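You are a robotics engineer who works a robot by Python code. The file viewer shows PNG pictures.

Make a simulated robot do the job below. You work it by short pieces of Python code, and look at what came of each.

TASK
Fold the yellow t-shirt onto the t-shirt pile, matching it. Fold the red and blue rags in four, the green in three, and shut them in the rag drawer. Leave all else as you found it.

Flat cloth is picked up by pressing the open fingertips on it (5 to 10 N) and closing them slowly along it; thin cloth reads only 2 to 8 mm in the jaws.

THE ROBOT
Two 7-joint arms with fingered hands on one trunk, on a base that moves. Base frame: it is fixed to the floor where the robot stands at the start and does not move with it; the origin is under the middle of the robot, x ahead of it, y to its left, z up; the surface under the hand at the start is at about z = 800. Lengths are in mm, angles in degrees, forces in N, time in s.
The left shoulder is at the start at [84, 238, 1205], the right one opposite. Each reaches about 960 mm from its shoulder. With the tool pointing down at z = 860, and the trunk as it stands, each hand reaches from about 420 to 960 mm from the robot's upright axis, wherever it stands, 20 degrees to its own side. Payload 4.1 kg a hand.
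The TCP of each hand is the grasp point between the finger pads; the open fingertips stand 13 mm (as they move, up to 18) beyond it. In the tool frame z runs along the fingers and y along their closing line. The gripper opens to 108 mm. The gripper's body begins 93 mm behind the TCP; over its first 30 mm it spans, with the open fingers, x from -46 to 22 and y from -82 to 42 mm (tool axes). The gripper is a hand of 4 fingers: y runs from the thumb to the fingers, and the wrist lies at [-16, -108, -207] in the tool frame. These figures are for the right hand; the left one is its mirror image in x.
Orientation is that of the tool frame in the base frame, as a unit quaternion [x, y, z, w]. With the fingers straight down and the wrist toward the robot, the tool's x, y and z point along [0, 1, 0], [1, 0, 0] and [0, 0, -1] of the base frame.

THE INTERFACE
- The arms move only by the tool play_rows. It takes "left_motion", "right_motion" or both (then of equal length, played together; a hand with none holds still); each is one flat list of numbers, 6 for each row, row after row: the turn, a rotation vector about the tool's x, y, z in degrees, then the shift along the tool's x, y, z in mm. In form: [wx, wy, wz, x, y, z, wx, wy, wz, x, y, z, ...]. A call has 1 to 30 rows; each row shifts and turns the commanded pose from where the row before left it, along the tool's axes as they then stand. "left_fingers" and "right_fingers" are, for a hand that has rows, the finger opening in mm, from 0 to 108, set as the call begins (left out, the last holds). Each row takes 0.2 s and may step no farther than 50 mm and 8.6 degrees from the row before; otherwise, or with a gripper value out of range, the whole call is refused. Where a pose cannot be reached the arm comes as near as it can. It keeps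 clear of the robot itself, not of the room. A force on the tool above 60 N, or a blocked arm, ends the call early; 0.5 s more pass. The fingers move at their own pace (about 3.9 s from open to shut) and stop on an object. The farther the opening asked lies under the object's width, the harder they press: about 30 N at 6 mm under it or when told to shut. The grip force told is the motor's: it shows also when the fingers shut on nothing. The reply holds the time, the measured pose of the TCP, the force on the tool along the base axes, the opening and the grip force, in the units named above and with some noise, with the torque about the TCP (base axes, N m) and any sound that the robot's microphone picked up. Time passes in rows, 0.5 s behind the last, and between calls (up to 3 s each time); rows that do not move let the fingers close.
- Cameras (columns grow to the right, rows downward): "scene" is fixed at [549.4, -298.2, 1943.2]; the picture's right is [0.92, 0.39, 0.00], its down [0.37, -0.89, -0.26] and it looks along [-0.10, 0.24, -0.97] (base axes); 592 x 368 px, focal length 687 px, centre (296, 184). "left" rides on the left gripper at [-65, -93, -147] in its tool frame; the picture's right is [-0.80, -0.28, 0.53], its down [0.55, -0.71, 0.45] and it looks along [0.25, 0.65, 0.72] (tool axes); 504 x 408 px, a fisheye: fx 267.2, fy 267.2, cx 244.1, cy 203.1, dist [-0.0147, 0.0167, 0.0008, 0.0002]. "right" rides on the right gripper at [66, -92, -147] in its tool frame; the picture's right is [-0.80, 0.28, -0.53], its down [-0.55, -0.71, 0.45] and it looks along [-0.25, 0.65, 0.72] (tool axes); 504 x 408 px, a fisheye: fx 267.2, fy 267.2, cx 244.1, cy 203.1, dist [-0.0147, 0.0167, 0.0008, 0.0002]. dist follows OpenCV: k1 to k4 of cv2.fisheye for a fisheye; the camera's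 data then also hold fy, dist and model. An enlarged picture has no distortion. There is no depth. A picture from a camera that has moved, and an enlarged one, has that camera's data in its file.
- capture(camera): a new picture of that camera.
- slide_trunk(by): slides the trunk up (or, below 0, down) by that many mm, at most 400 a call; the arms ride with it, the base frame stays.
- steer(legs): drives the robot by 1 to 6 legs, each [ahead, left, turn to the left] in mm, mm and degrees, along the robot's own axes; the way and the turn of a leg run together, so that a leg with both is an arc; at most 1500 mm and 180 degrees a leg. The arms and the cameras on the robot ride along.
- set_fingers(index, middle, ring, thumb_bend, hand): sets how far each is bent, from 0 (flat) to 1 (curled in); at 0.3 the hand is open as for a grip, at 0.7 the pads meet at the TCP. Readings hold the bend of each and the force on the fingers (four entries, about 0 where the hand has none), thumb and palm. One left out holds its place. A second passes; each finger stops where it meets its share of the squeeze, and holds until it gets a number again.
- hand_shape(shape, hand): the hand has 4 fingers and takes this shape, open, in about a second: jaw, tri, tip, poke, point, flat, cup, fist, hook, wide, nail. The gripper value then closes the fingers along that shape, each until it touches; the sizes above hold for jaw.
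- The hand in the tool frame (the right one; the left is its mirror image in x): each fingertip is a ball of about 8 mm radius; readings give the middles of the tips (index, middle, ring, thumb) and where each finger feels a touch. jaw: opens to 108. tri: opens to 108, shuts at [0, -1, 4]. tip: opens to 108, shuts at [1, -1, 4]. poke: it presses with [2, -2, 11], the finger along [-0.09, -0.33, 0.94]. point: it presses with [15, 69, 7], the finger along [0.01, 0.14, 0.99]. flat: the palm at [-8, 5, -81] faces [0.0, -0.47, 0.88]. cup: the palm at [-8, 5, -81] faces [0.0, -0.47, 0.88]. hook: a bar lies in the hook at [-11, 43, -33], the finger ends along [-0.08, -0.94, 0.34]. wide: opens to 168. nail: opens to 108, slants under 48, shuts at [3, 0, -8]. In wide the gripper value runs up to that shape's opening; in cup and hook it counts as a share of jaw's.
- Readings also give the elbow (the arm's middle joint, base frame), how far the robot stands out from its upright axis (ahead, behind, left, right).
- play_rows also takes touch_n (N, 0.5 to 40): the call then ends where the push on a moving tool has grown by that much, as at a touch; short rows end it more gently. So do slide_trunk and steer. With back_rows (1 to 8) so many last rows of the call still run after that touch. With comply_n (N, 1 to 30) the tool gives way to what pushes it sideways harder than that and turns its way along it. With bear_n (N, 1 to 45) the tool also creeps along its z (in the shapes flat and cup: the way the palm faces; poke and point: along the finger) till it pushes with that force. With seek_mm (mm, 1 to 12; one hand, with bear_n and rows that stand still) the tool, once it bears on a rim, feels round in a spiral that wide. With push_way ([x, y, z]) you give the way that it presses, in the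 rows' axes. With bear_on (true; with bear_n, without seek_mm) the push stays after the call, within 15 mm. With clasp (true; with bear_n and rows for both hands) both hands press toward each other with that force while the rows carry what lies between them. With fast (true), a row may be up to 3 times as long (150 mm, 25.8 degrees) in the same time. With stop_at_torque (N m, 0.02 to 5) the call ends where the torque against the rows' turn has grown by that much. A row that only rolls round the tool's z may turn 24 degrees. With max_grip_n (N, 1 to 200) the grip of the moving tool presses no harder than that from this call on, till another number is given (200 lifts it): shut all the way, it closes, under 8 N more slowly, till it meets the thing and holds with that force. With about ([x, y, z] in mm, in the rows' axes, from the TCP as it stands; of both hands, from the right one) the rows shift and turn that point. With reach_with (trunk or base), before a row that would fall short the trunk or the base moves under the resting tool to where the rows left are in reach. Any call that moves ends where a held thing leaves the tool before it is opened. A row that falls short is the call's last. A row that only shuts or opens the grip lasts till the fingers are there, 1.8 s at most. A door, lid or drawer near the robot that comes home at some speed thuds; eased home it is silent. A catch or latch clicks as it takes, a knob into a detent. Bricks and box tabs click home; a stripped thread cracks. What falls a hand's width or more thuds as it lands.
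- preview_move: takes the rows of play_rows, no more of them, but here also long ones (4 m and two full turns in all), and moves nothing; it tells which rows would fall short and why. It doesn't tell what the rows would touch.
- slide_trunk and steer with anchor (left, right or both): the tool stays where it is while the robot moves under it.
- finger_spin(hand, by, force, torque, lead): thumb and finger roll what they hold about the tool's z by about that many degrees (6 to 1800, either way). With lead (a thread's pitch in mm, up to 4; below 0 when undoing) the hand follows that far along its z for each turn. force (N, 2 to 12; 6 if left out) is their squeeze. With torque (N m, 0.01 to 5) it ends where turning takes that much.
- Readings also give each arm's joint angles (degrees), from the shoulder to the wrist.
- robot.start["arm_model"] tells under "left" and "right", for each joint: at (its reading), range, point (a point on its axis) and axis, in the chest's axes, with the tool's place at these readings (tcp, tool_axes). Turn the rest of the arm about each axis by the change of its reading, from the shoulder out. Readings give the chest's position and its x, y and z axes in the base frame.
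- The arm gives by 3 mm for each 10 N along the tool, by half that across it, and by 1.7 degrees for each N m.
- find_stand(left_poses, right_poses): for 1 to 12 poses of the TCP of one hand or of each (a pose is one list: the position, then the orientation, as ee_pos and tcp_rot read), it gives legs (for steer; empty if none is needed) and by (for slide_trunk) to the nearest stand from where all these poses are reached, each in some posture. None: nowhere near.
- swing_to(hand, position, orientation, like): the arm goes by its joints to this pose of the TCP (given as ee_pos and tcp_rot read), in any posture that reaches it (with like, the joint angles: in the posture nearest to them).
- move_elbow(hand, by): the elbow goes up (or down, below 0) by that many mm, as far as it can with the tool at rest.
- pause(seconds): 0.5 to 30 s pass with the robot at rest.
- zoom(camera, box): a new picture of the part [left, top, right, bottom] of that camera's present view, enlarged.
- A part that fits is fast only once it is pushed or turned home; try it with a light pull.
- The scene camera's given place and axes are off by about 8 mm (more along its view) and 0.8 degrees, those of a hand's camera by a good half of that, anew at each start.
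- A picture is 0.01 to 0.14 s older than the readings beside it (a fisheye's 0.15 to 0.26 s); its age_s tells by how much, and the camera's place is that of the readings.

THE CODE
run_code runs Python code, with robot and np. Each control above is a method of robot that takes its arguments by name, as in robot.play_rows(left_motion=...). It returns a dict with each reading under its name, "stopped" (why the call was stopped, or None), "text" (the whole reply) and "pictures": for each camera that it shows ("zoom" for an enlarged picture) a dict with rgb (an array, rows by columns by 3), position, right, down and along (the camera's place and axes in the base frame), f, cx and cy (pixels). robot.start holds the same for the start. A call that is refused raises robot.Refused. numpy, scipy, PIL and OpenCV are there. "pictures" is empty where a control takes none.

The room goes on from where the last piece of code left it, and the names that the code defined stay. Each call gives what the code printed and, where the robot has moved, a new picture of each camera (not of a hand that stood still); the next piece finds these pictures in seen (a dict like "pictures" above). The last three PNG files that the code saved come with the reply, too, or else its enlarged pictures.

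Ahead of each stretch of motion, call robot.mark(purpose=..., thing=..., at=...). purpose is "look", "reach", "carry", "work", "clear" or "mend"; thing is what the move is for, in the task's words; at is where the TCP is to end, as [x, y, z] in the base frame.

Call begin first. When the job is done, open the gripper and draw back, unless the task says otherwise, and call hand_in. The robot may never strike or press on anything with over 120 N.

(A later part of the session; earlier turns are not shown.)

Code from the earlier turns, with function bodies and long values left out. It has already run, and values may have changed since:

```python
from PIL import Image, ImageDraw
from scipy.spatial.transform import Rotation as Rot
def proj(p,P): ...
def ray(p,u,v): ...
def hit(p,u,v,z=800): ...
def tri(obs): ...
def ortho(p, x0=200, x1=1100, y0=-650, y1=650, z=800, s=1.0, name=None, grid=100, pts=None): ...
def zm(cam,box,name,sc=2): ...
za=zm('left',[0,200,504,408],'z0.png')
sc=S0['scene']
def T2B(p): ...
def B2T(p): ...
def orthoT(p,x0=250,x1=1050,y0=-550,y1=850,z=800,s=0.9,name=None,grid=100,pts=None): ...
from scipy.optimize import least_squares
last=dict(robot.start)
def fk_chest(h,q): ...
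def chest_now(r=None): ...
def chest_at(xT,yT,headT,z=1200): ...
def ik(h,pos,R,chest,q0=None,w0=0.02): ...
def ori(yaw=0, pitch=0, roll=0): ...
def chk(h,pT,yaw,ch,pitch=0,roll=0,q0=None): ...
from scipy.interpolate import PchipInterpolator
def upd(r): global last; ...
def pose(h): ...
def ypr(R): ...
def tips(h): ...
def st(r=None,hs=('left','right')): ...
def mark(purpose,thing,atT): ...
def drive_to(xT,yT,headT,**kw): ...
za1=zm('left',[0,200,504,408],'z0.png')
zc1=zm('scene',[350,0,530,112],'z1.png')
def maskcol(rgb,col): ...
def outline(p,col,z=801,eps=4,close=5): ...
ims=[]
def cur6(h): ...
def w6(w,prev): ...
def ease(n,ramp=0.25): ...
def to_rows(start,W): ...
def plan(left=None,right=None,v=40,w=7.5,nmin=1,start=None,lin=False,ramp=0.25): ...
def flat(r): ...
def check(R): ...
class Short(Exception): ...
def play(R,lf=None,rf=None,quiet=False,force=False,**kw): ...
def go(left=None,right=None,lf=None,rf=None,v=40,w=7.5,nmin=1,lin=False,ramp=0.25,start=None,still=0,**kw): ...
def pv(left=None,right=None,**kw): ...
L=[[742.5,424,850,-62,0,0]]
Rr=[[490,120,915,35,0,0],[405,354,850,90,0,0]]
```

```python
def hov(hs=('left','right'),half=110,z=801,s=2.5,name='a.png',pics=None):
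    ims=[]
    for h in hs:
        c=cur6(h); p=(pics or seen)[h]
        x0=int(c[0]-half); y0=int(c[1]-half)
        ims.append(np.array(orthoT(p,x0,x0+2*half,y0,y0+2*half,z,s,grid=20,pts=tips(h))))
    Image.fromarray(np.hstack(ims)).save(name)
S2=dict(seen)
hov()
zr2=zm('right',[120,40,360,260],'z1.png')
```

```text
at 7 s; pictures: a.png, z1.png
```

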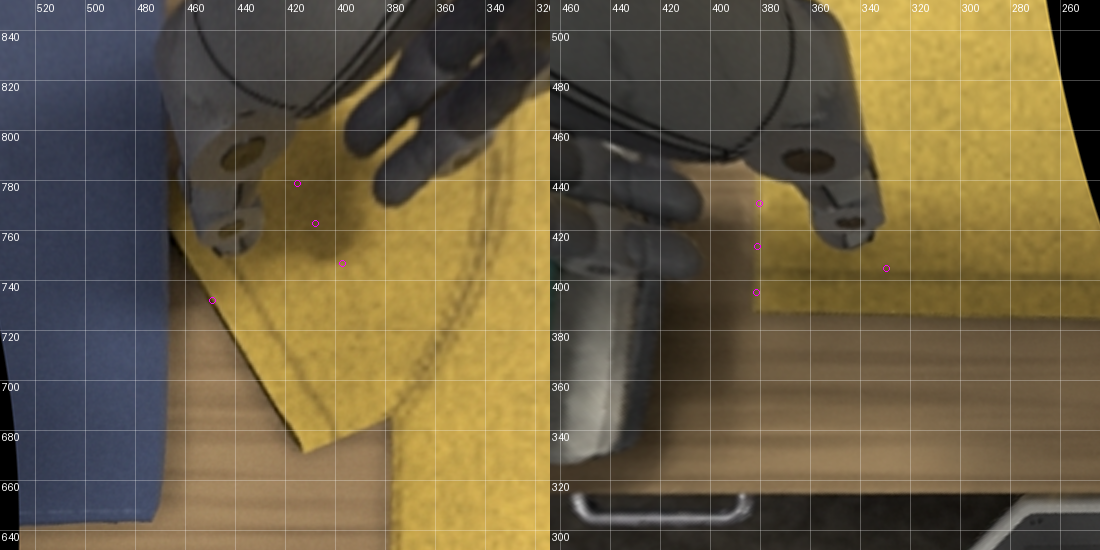

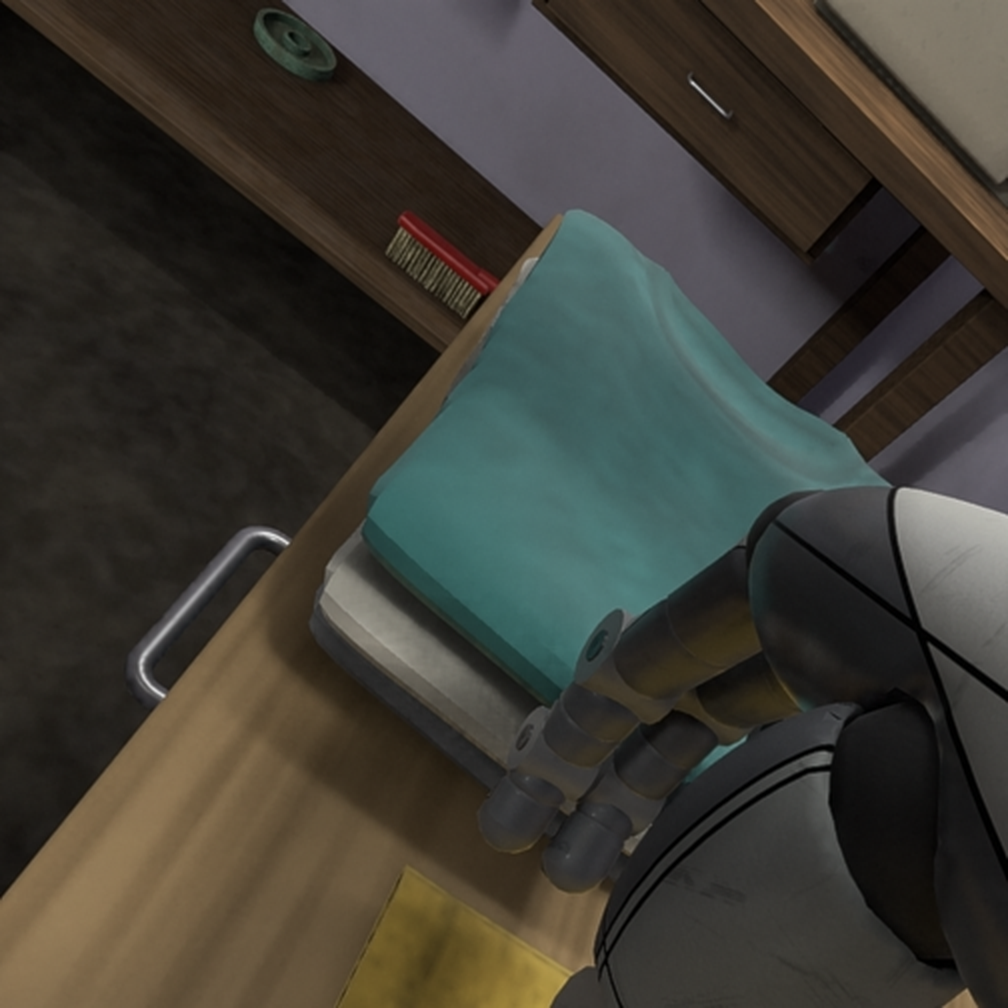

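```python
mark('reach','yellow t-shirt',[745,420,813])
r=go([[745,420,820]],[[404,350,820]],v=15)
r=upd(robot.play_rows(left_motion=[0]*6*5,right_motion=[0]*6*5,bear_n=7)); st(r)
print(tips('left').round(1),tips('right').round(1))
print(r['text'][:600])
```

```text
left T [745.2 420.1 819.8] ypr [-61.9  -0.   -0.1] F [1.4 0.6 0.5] gap 35.2 grip 0.0 ff [0.0, 0.0, 0.0, 0.0, 0.0, 0.0] elb [ 373.  611. 1057.] q [ 54.  39. -45.  68.  84. -61. -37.]
right T [404.3 350.1 820.6] ypr [89.9  0.1 -0.2] F [0.9 0.4 1. ] gap 37.2 grip 0.1 ff [0.0, 0.4, 0.0, 0.1, 0.1, 0.0] elb [320. -69. 920.] q [ 40.  13. -61. 115.  46. -76.  -1.]
t 9.1 robot T [-17. 200.] -0.1 chest z 1200.5
left T [745.  419.7 814.6] ypr [-61.9   0.1  -0. ] F [1.  0.8 5.2] gap 36.0 grip 0.1 ff [0.1, 0.0, 0.0, 0.1, 0.1, 0.0] elb [ 373.  609. 1055.] q [ 53.  39. -45.  68.  84. -61. -38.]
right T [404.  350.1 813.6] ypr [89.9  0.  -0.3] F [ 1.5 -0.6  2. ] gap 37.2 grip 0.1 ff [0.1, 1.1, 0.0, 0.1, 0.1, 0.0] elb [318. -70. 917.] q [ 39.  13. -62. 114.  45. -75.  -2.]
t 10.6 robot T [-17. 200.] -0.1 chest z 1200.6
[[749.  393.3 809.2]
 [765.2 403.3 810.7]
 [781.  410.4 814.8]
 [734.1 444.2 811.3]] [[395.9 375.9 809.9]
 [413.8 375.2 809.9]
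 [431.7 375.4 813.1]
 [405.5 324.5 810.4]]
time_s: 10.6
left_ee_pos: [833.9, 189.4, 814.6]
left_tcp_rot: [0.995, 0.1, 0.0, 0.001]
left_wrist_force: [1.2, 0.5, 5.2]
left_mean force: [1.43, 0.78, 3.28]
left_ft_torque: [-0.11, 0.28, -0.3]
left_finger_gap: 36.0
left_grip_force: 0.1
left_shape: jaw
left_bend: [0.57, 0.57, 0.57, 0.56]
left_finger forces: [0.1, 0.0, 0.0, 0.1, 0.1, 0.0]
left_fingertips: [[-8.9, 25.2, 5.5], [10.0, 24.0, 3.9], [27.3, 25.2, -0.2], [1.9, -26.7, 3.2]]
left_joint angles: [53.4, 38.8, -44.9, 67.6, 83.9, -60.6, -37.9]
left_elbow: [531.0, 477.0, 1055.0]
right_ee_pos: [487.2, 220.1, 813.6]
right_tcp_rot: [0.145, 0.989,
at 11 s; pictures: scene, right, left
```

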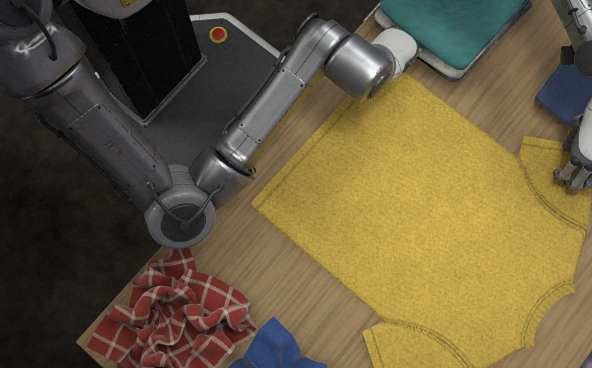

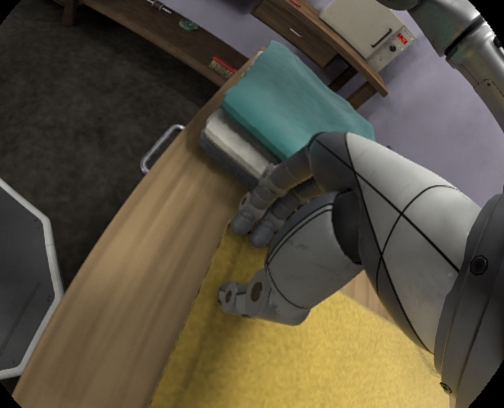

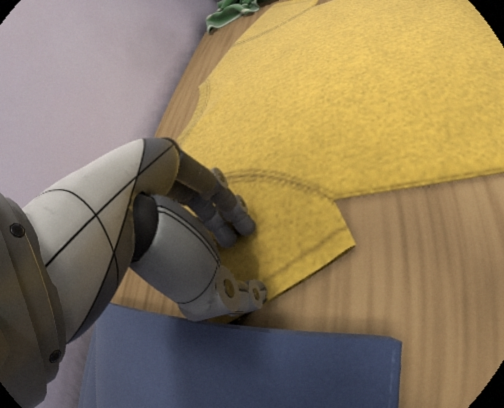

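```python
mark('work','yellow t-shirt',[751,408,812])
r=upd(robot.play_rows(left_motion=[-1,0,0,0,0,0]*2+[0]*6*2,right_motion=[-.5,0,0,0,0,0.7]*2+[0]*6*2,bear_n=8)); st(r)
print(tips('left').round(1),tips('right').round(1))
lm=[0,0,0,0,2.2,0]*6+[0]*6*3; rm=[0,0,0,0,-2.2,0]*6+[0]*6*3
r=upd(robot.play_rows(left_motion=lm,right_motion=rm,left_fingers=0,right_fingers=0,bear_n=8)); st(r)
print(tips('left').round(1),tips('right').round(1))
zm('left',[170,170,330,330],'z0.png',1.4);zm('right',[170,170,330,330],'z1.png',1.4)
```

```text
left T [745.4 419.5 812.7] ypr [-62.    1.7   0.4] F [ 0.5 -0.3  5.3] gap 28.8 grip 2.5 ff [0.1, 0.0, 0.1, 0.0, 0.0, 0.0] elb [ 370.  611. 1050.] q [ 52.  39. -44.  68.  84. -59. -39.]
right T [403.9 349.8 814.2] ypr [90.3  1.  -0.2] F [1.7 0.6 5.8] gap 34.0 grip 0.1 ff [0.0, 0.0, 0.1, 0.1, 0.0, 0.0] elb [317. -72. 917.] q [ 39.  13. -62. 115.  46. -75.  -3.]
t 11.9 robot T [-17. 200.] -0.1 chest z 1200.4
[[747.2 399.2 810.2]
 [764.  405.4 810.4]
 [777.7 415.8 813.3]
 [738.2 429.1 812.8]] [[395.2 375.9 810. ]
 [413.4 375.5 809.5]
 [431.4 375.2 814. ]
 [406.5 324.2 809.5]]
left T [751.8 408.6 813.2] ypr [-62.    1.8   0.4] F [0.6 1.6 8. ] gap 4.8 grip 29.6 ff [0.0, 0.0, 0.0, 0.0, 0.0, 0.0] elb [ 376.  600. 1051.] q [ 54.  38. -44.  66.  84. -59. -39.]
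right T [404.3 336.9 814.2] ypr [90.3  1.2 -0.2] F [0.5 2.9 7.4] gap 0.0 grip 29.9 ff [0.0, 0.0, 0.1, 0.0, 0.0, 0.1] elb [315. -86. 916.] q [ 38.  15. -61. 116.  46. -74.  -3.]
t 14.3 robot T [-17. 200.] -0.1 chest z 1200.5
[[748.3 392.6 809.3]
 [764.3 407.6 811.1]
 [778.9 416.1 813.5]
 [748.6 408.6 814.1]] [[394.7 339.8 809.6]
 [412.1 339.4 810.4]
 [432.  336.7 813.5]
 [403.  326.  810.4]]
at 15 s; pictures: scene, right, left, z0.png, z1.png
```

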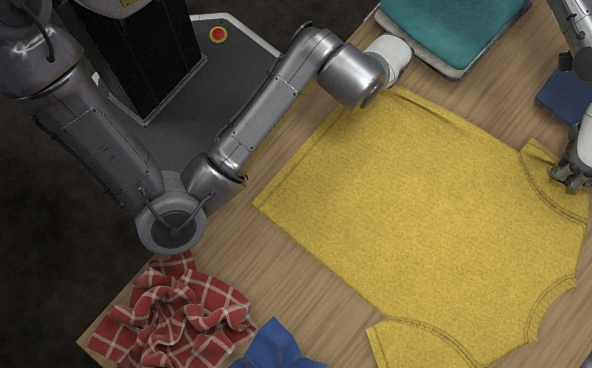

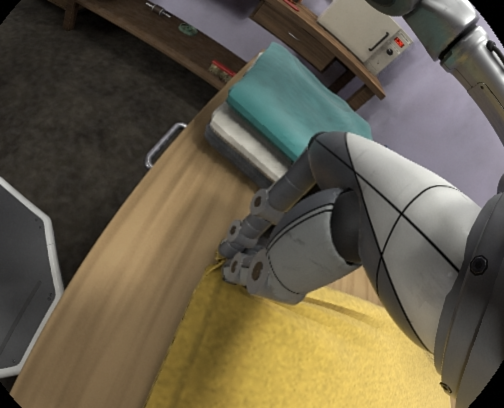

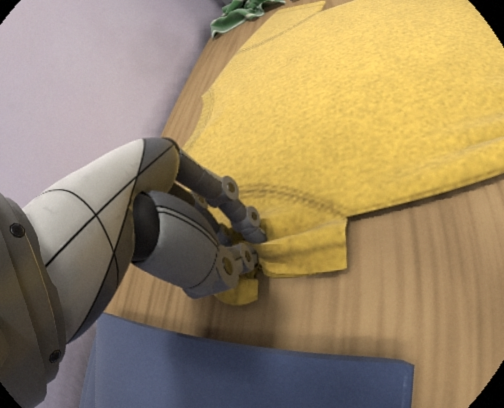

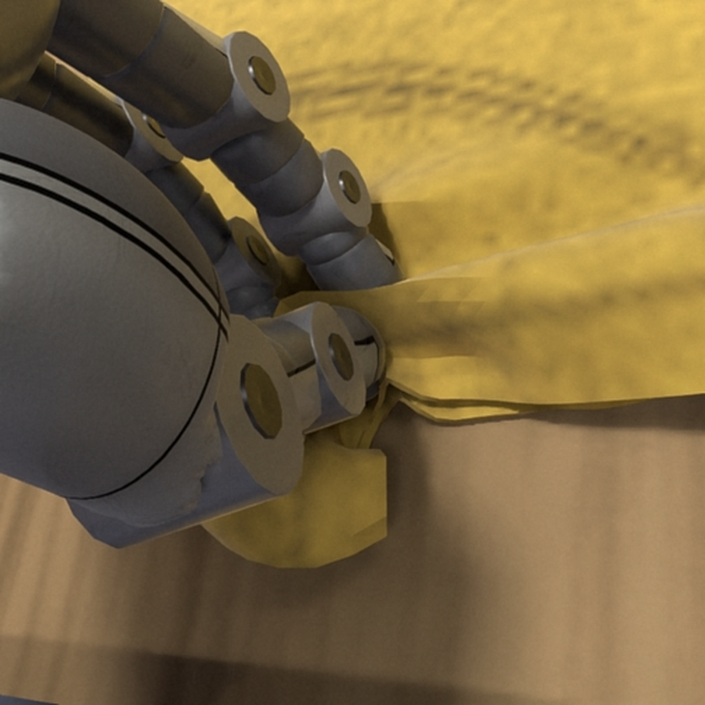

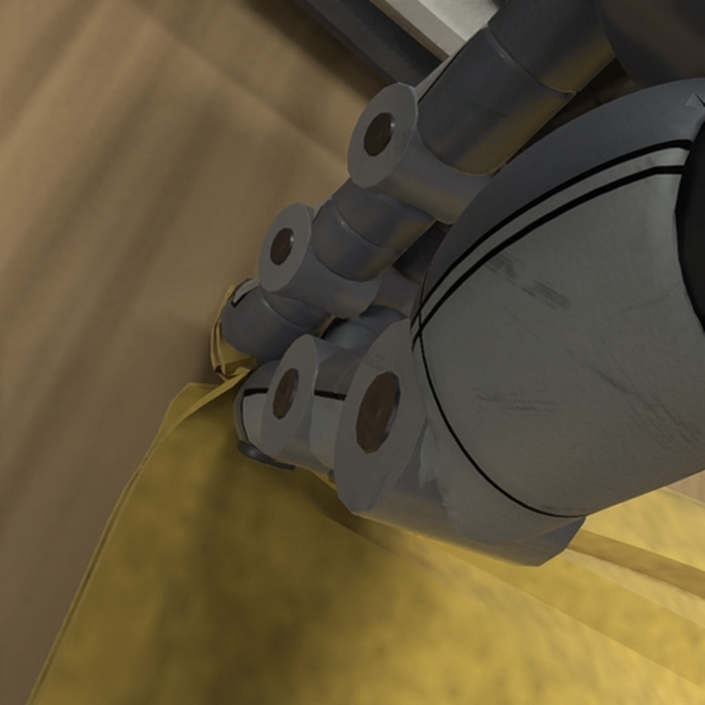

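```python
cal=[((390,392),(389,383)),((382,28),(379.5,20)),((672,20),(672,15)),((664,-22),(661,-25)),((684,388),(682,380)),((676,431),(671,418)),((775,484),(774,474)),((887,259),(884,252)),((885,138),(884,137))]
obs=[(proj(sc,T2B([a[0],a[1],801])),T2B([b[0],b[1],801])) for a,b in cal]
def adj(p,x):
    q=dict(p); Rm=Rot.from_rotvec(np.radians(x[3:])).as_matrix()
    q['position']=np.array(p['position'])+x[:3]
    for k in ('right','down','along'): q[k]=Rm@np.array(p[k])
    return q
def fitscene():
    def f(x):
        q=adj(sc,x); return np.r_[np.concatenate([(proj(q,P)-uv)/1.2 for uv,P in obs]),x[:3]/[8,8,14],x[3:]/0.8]
    s=least_squares(f,np.zeros(6)); print(s.x.round(2),np.abs(s.fun[:-6]).max()); return s.x
XS=fitscene()
def SC(p=None):
    p=p or seen['scene']; return adj(p,XS)
print(outline(SC(),'yellow'))
orthoT(SC(),300,1000,-350,700,801,1.2,name='a.png',grid=50,pts=np.vstack([tips('left'),tips('right')]))
```

```text
[ 0.13  5.69 -2.71 -0.52  0.1   0.2 ] 2.055985851424017
[(810, 405), (803, 408), (794, 387), (785, 381), (773, 390), (746, 385), (736, 395), (737, 421), (710, 418), (689, 423), (682, 415), (681, 393), (671, 386), (440, 353), (426, 327), (422, 280), (412, 277), (409, 265), (400, 261), (399, 248), (394, 249), (393, 260), (384, 255), (382, 25), (674, 20), (665, -21), (713, -50), (839, 54), (870, 129), (881, 142), (866, 184), (869, 233), (881, 263), (869, 274), (840, 355)]
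at 15 s; pictures: a.png
```

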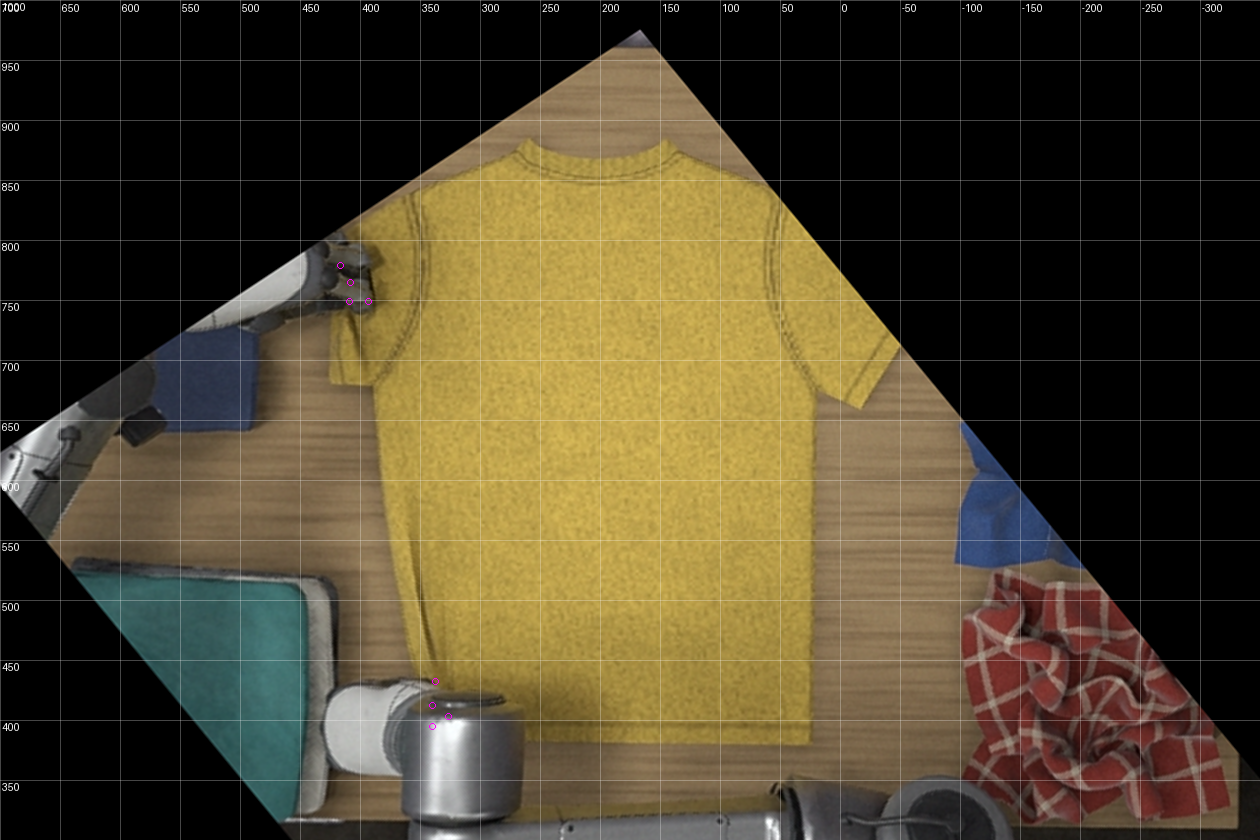

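```python
L=[[752,388,862,-68,0,0],[752,310,903,-78,0,0],[751,243,872,-88,0,0],[750,208,830,-92,0,0]]
Rr=[[404,331,830,90,3,0],[404,308,846,90,10,0],[404,286,842,90,16,0],[404,272,829,90,20,0]]
mark('work','yellow t-shirt',L[-1][:3])
r=go(L,Rr,v=22,w=5)
zm('left',[120,100,400,380],'z0.png',1.4);zm('right',[120,100,400,380],'z1.png',1.4)
```

```text
left T [750.4 207.9 826.1] ypr [-91.9  -0.2  -0.1] F [1.7 0.5 1.1] gap 0.0 grip 30.4 ff [0.0, 0.0, 0.0, 0.0, 0.0, 0.1] elb [ 439.  391. 1110.] q [ 73.  10. -45.  28.  90. -73. -72.]
right T [404.2 270.9 826. ] ypr [89.9 19.9  0.1] F [ 1.8 -0.2  1.5] gap 0.0 grip 30.0 ff [0.0, 0.1, 0.1, 0.0, 0.0, 0.0] elb [ 248. -187.  900.] q [ 26.  28. -52. 125.  57. -57. -18.]
t 19.7 robot T [-17. 200.] -0.1 chest z 1200.5
at 20 s; pictures: scene, right, left, z0.png, z1.png
```

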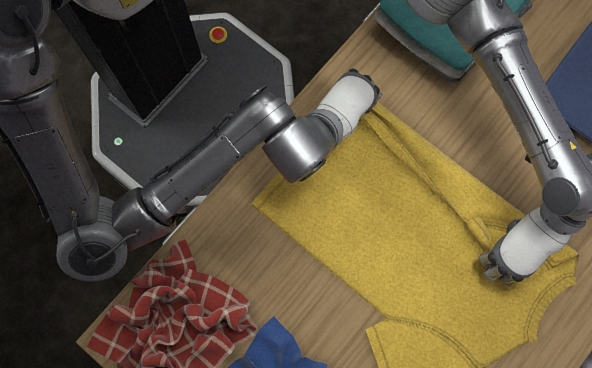

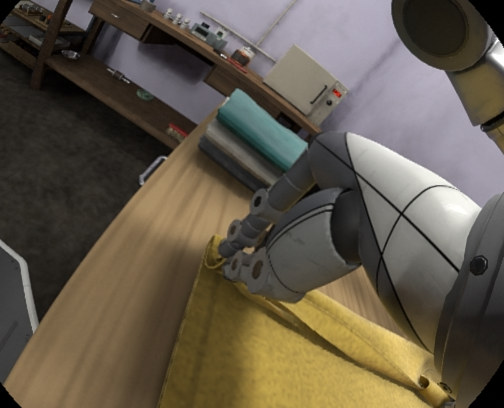

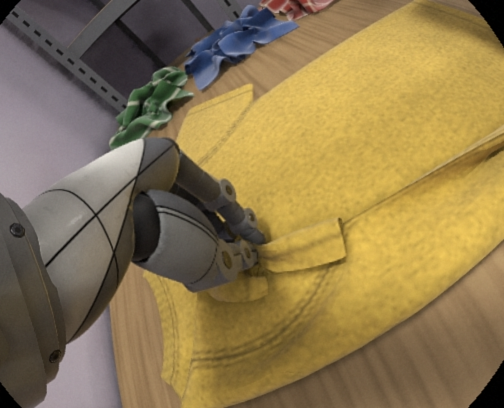

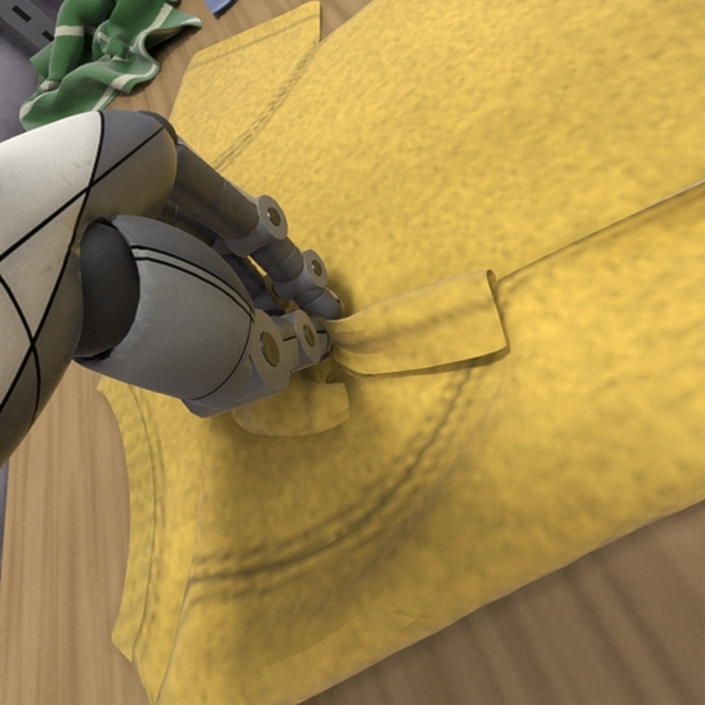

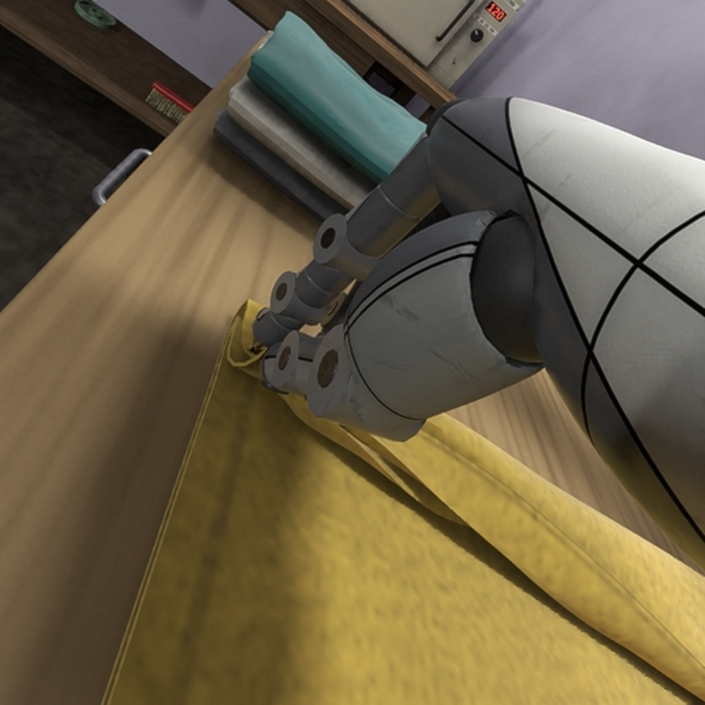

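```python
def top(name='a.png',x0=300,x1=1000,y0=-350,y1=700,s=1.2,z=803,pts=None,zoom=True):
    p=SC()
    return orthoT(p,x0,x1,y0,y1,z,s,name=name,grid=50,pts=pts)
def szoom(x0,x1,y0,y1,z=803):
    # enlarged scene picture that covers a table region
    q=SC(sc); c=proj(q,T2B([[x,y,z] for x in (x0,x1) for y in (y0,y1)]))
    b=[max(0,c[:,0].min()),max(0,c[:,1].min()),min(592,c[:,0].max()),min(368,c[:,1].max())]
    return SC(robot.zoom(camera='scene',box=[int(v) for v in b])['pictures']['zoom'])
p=szoom(370,900,150,350)
orthoT(p,340,920,-100,420,803,1.7,name='a.png',grid=50,pts=np.vstack([tips('left'),tips('right')]))
```

```text
at 20 s; pictures: a.png
```

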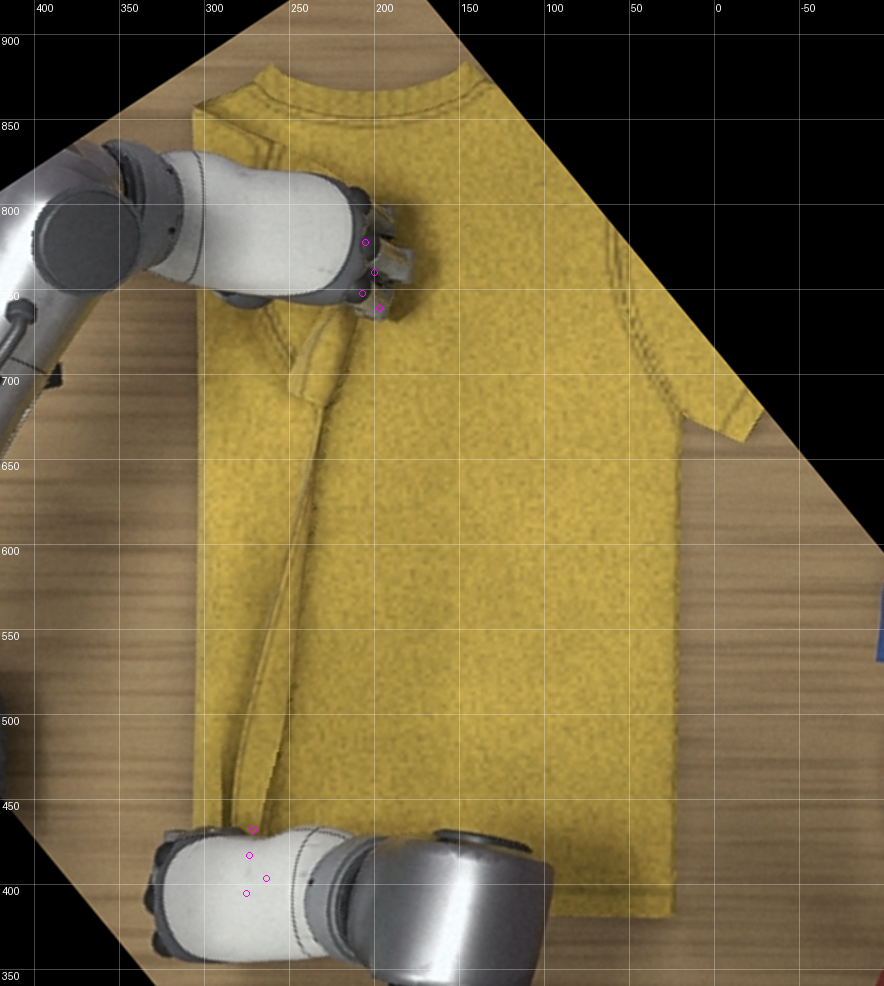

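```python
def seq(parts):
    # parts: list of dict(left=[wps], right=[wps], n=rows or plan kw); joins them into one row list
    start={h:cur6(h) for h in ('left','right')}; out={}
    for pt in parts:
        pt=dict(pt); l=pt.pop('left',None); r_=pt.pop('right',None)
        R,W=plan(l,r_,start=start,**pt)
        for h in R: out.setdefault(h,[]).append(R[h]); start[h]=W[h][-1]
    return {h:np.vstack(x) for h,x in out.items()}
mark('clear','yellow t-shirt',[735,130,880])
R=seq([dict(left=[[748,194,829]],right=[[404,256,828]],nmin=6,ramp=0.01),
       dict(left=[[742,165,836,-88],[735,130,880,-80]],right=[[404,228,833,88,16],[404,195,880,80,5]],v=18,ramp=0.15)])
r=play(R,lf=36,rf=36)
p=szoom(370,900,150,350)
orthoT(p,340,920,-100,420,803,1.7,name='a.png',grid=50)
```

```text
left T [732.7 130.1 881.1] ypr [-80.2  -0.1  -0.2] F [1.1 0.3 1.1] gap 36.4 grip 0.0 ff [0.1, 0.0, 0.0, 0.0, 0.1, 0.1] elb [ 434.  421. 1089.] q [ 69.  13. -48.  56.  80. -67. -37.]
right T [403.7 195.2 880.1] ypr [79.8  5.3  0.3] F [3.  0.3 0.4] gap 35.6 grip 0.0 ff [0.0, 0.1, 0.0, 0.0, 0.0, 0.0] elb [ 273. -220.  936.] q [ 31.  35. -48. 138.  52. -76.   4.]
t 23.6 robot T [-17. 200.] -0.1 chest z 1199.8
at 24 s; pictures: scene, right, left, a.png
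```

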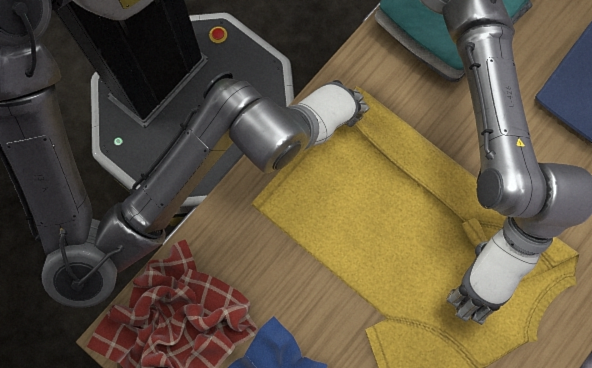

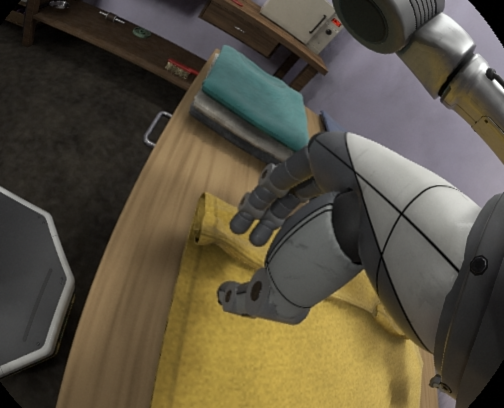

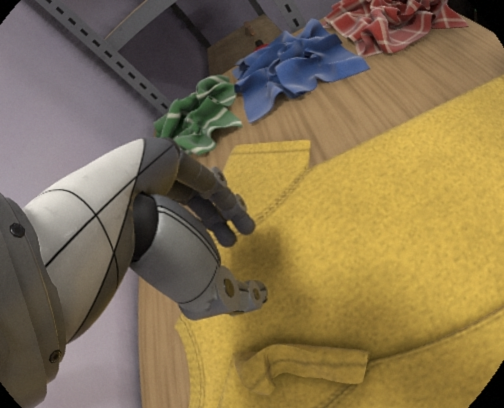

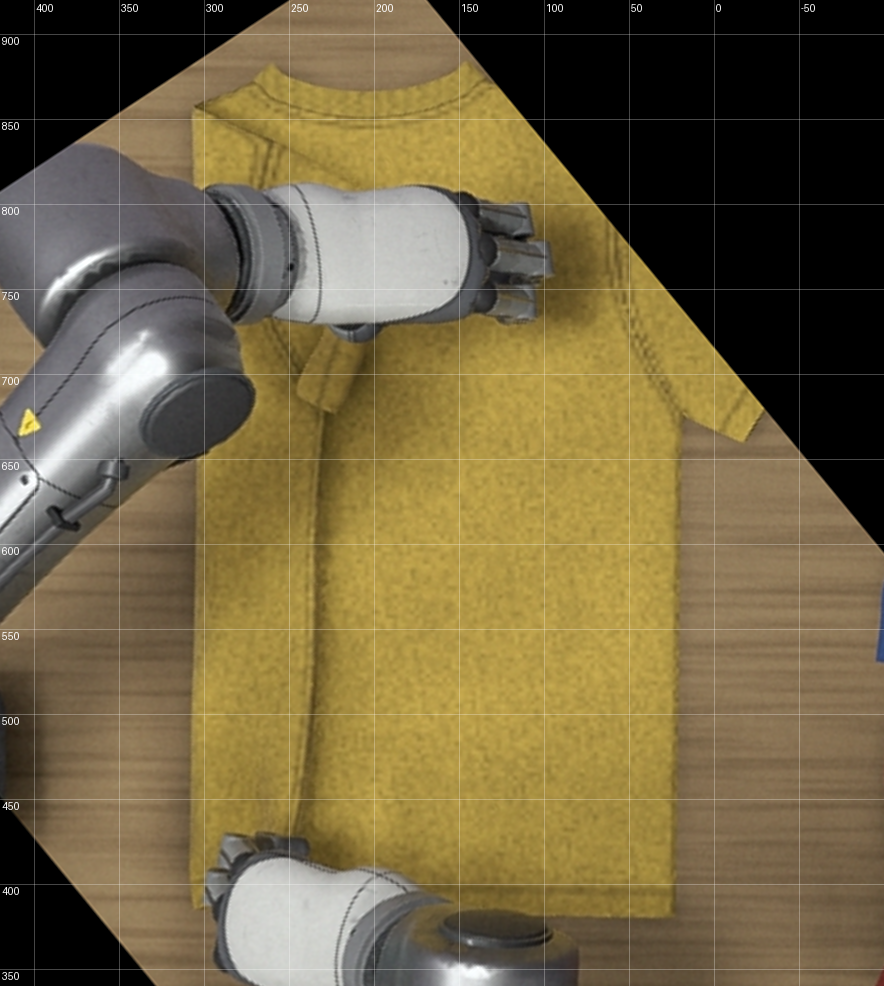

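```python
zm('left',[200,290,420,408],'z0.png',1.6);zm('right',[160,170,320,320],'z1.png',1.6)
```

```text
at 24 s; pictures: z0.png, z1.png
```

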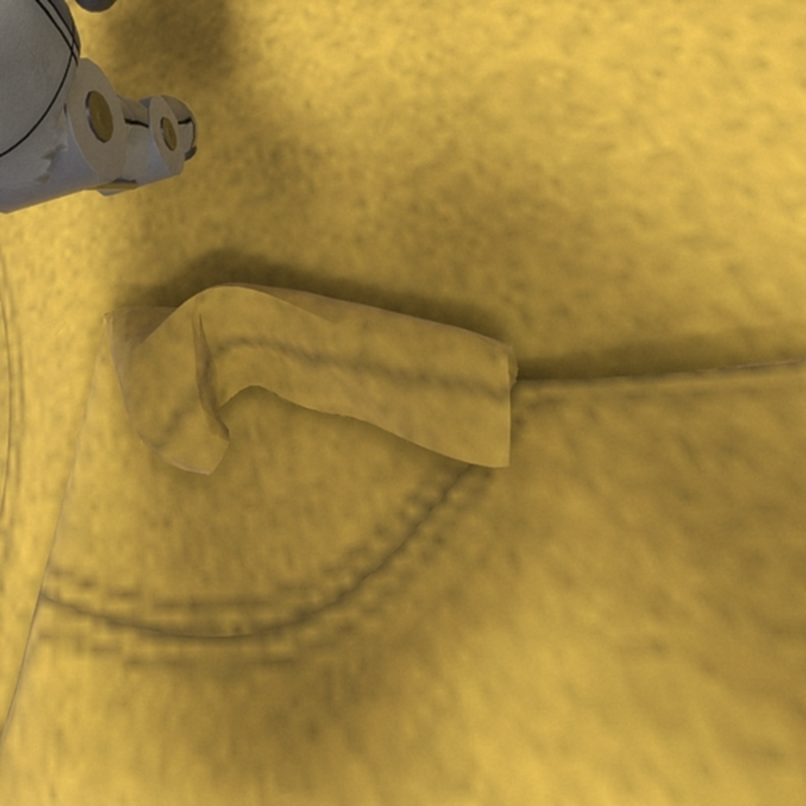

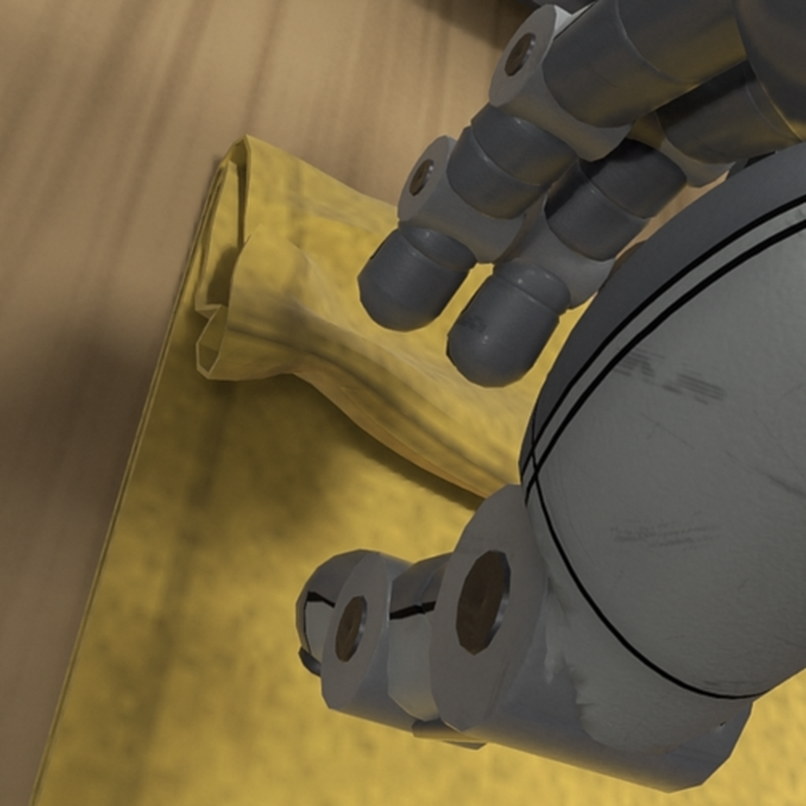

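```python
pl=robot.zoom(camera='left',box=[200,290,420,408])['pictures']['zoom']
ps=szoom(650,800,150,300)
a=[np.array(orthoT(q,640,860,130,320,z,3,grid=20,pts=tips('left'))) for q,z in [(pl,808),(ps,808)]]
Image.fromarray(np.hstack(a)).save('a.png')
print(tips('left'))
```

```text
[[727.41135903 102.33791261 877.19408498]
 [747.19703851 106.47699785 877.61224825]
 [764.91396305 109.13716394 880.23791033]
 [730.41478131 157.0530784  878.13752914]]
at 24 s; pictures: a.png
```

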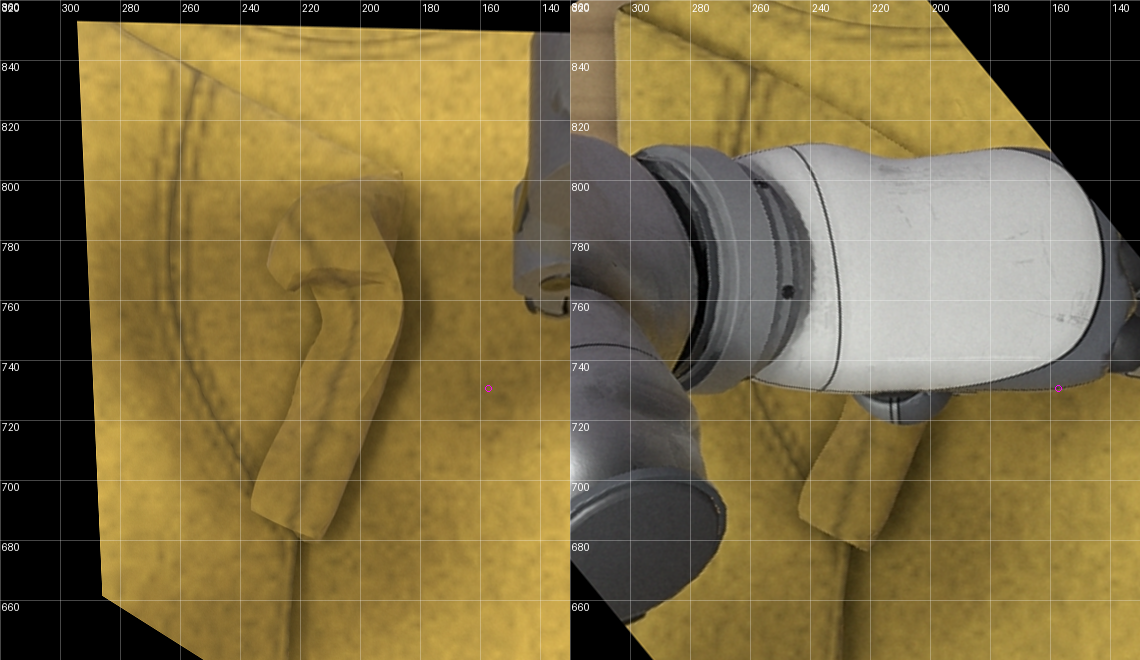

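```python
mark('work','yellow t-shirt',[748,180,822])
R=seq([dict(left=[[748,225,858,-88,-8,0],[752,252,822,-90,-12,0]],right=[[520,90,900,68,2,0],[640,10,880,60,2,0]],v=35),
       dict(left=[[748,182,821.5,-90,-12,0],[738,160,850,-86,-8,0],[700,150,890,-80,-3,0]],right=[[700,-20,865,58,2,0],[725,-30,855,58,2,0],[733,-34,850,58,2,0]],v=14,ramp=0.1)])
r=play(R,rf=28)
zm('left',[200,290,420,408],'z0.png',1.6); hov(['right'])
```

```text
Traceback (most recent call last):
  File "code23", line 5, in <module>
    r=play(R,rf=28)
  File "code13", line 22, in play
    if bad and not force: raise Short(bad)
                          ^^^^^^^^^^^^^^^^
Short: ['left hand would fall short: row 16 (row 16: the arm is stretched; short by 11.0 mm and 0.0 degrees; another posture of the arm reaches the last pose; with reach_with the robot looks for a place from which the rows are in reach)']
at 24 s; pictures: scene
```

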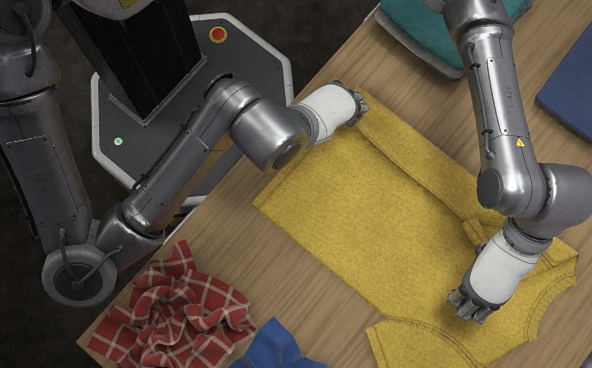

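```python
mark('work','yellow t-shirt',[740,180,822])
R=seq([dict(left=[[740,225,858,-78,-7,0],[746,251,821,-76,-10,0]],right=[[520,90,900,68,2,0],[640,10,880,60,2,0]],v=35),
       dict(left=[[738,181,820.5,-76,-10,0],[725,160,850,-74,-7,0],[690,150,890,-70,-3,0]],right=[[700,-20,865,58,2,0],[725,-30,855,58,2,0],[733,-34,850,58,2,0]],v=14,ramp=0.1)])
r=play(R,rf=28)
zm('left',[200,290,420,408],'z0.png',1.6); hov(['right'])
```

```text
left T [691.1 149.4 889.1] ypr [-70.1  -2.9  -0.1] F [0.7 0.8 0.6] gap 36.8 grip 0.1 ff [0.1, 0.1, 0.0, 0.1, 0.0, 0.0] elb [ 419.  481. 1059.] q [ 62.  21. -50.  79.  68. -68. -12.]
right T [734.1 -33.4 851.9] ypr [58.4  1.7 -0.1] F [ 1.4  0.9 -0.8] gap 27.6 grip 0.1 ff [0.0, 0.0, 0.1, 0.0, 0.1, 0.0] elb [ 352. -232. 1033.] q [ 48.  40. -34.  78.  76. -66. -30.]
t 29.8 robot T [-17. 200.] -0.1 chest z 1199.2
at 30 s; pictures: scene, right, left, z0.png, a.png
```

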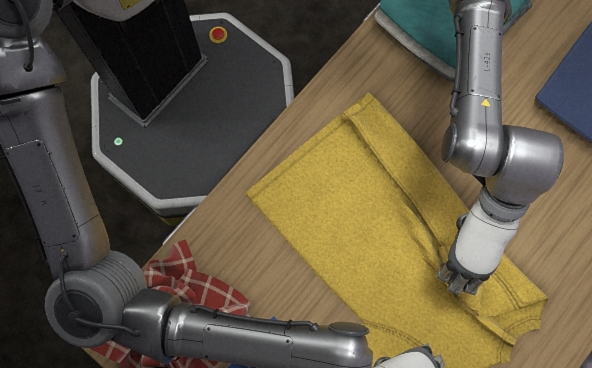

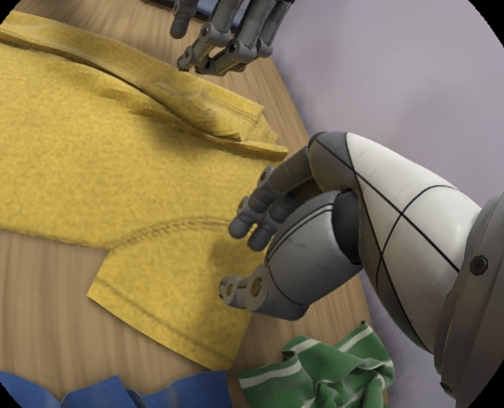

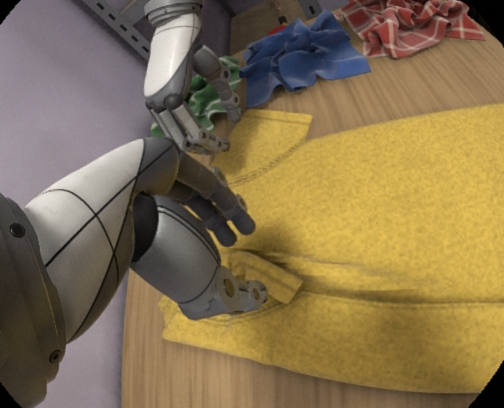

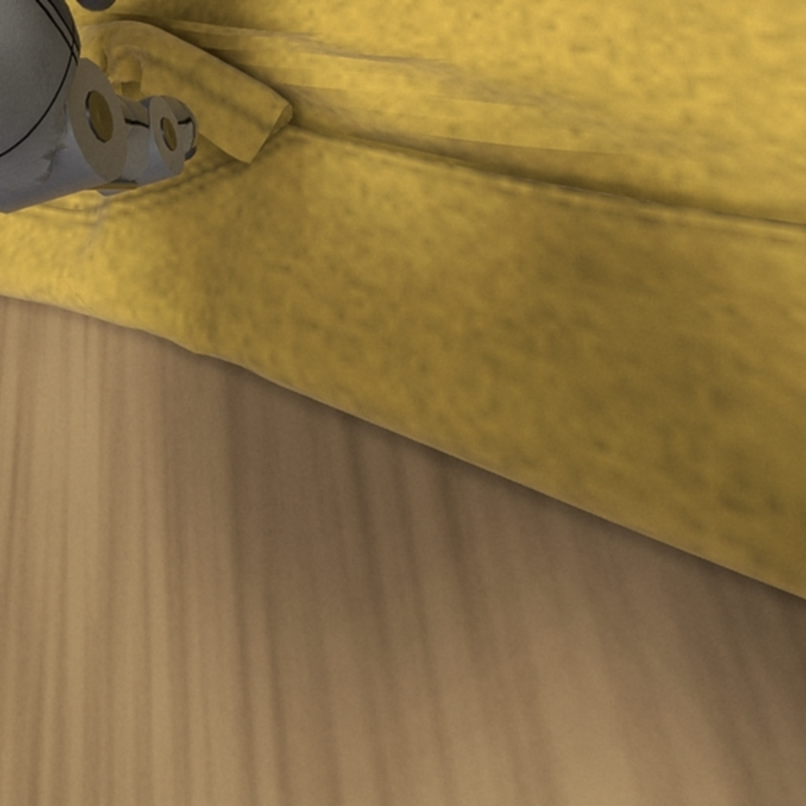

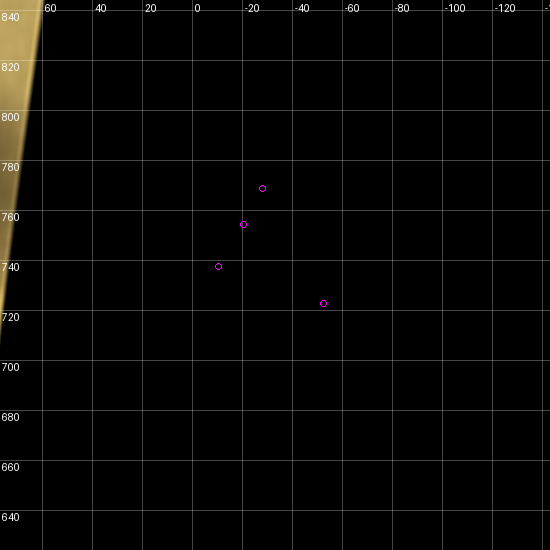

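```python
def cap(h): return robot.capture(camera=h)['pictures'][h]
def hov(hs=('left','right'),half=110,z=801,s=2.5,name='a.png'):
    ims=[]
    for h in hs:
        c=cur6(h); p=cap(h)
        x0=int(c[0]-half); y0=int(c[1]-half)
        ims.append(np.array(orthoT(p,x0,x0+2*half,y0,y0+2*half,z,s,grid=20,pts=tips(h))))
    Image.fromarray(np.hstack(ims)).save(name)
def three(x0,x1,y0,y1,z=803,s=1.0,name='a.png',cams=('scene','left','right'),grid=50):
    ims=[]
    for c in cams:
        p=szoom(x0,x1,y0,y1,z) if c=='scene' else cap(c)
        ims.append(np.array(orthoT(p,x0,x1,y0,y1,z,s,grid=grid,pts=np.vstack([tips('left'),tips('right')]))))
    Image.fromarray(np.hstack(ims)).save(name)
three(340,930,-150,370,s=1.3,cams=('scene','right'))
zm('right',[100,40,320,220],'z0.png',2)
```

```text
at 30 s; pictures: a.png, z0.png
```

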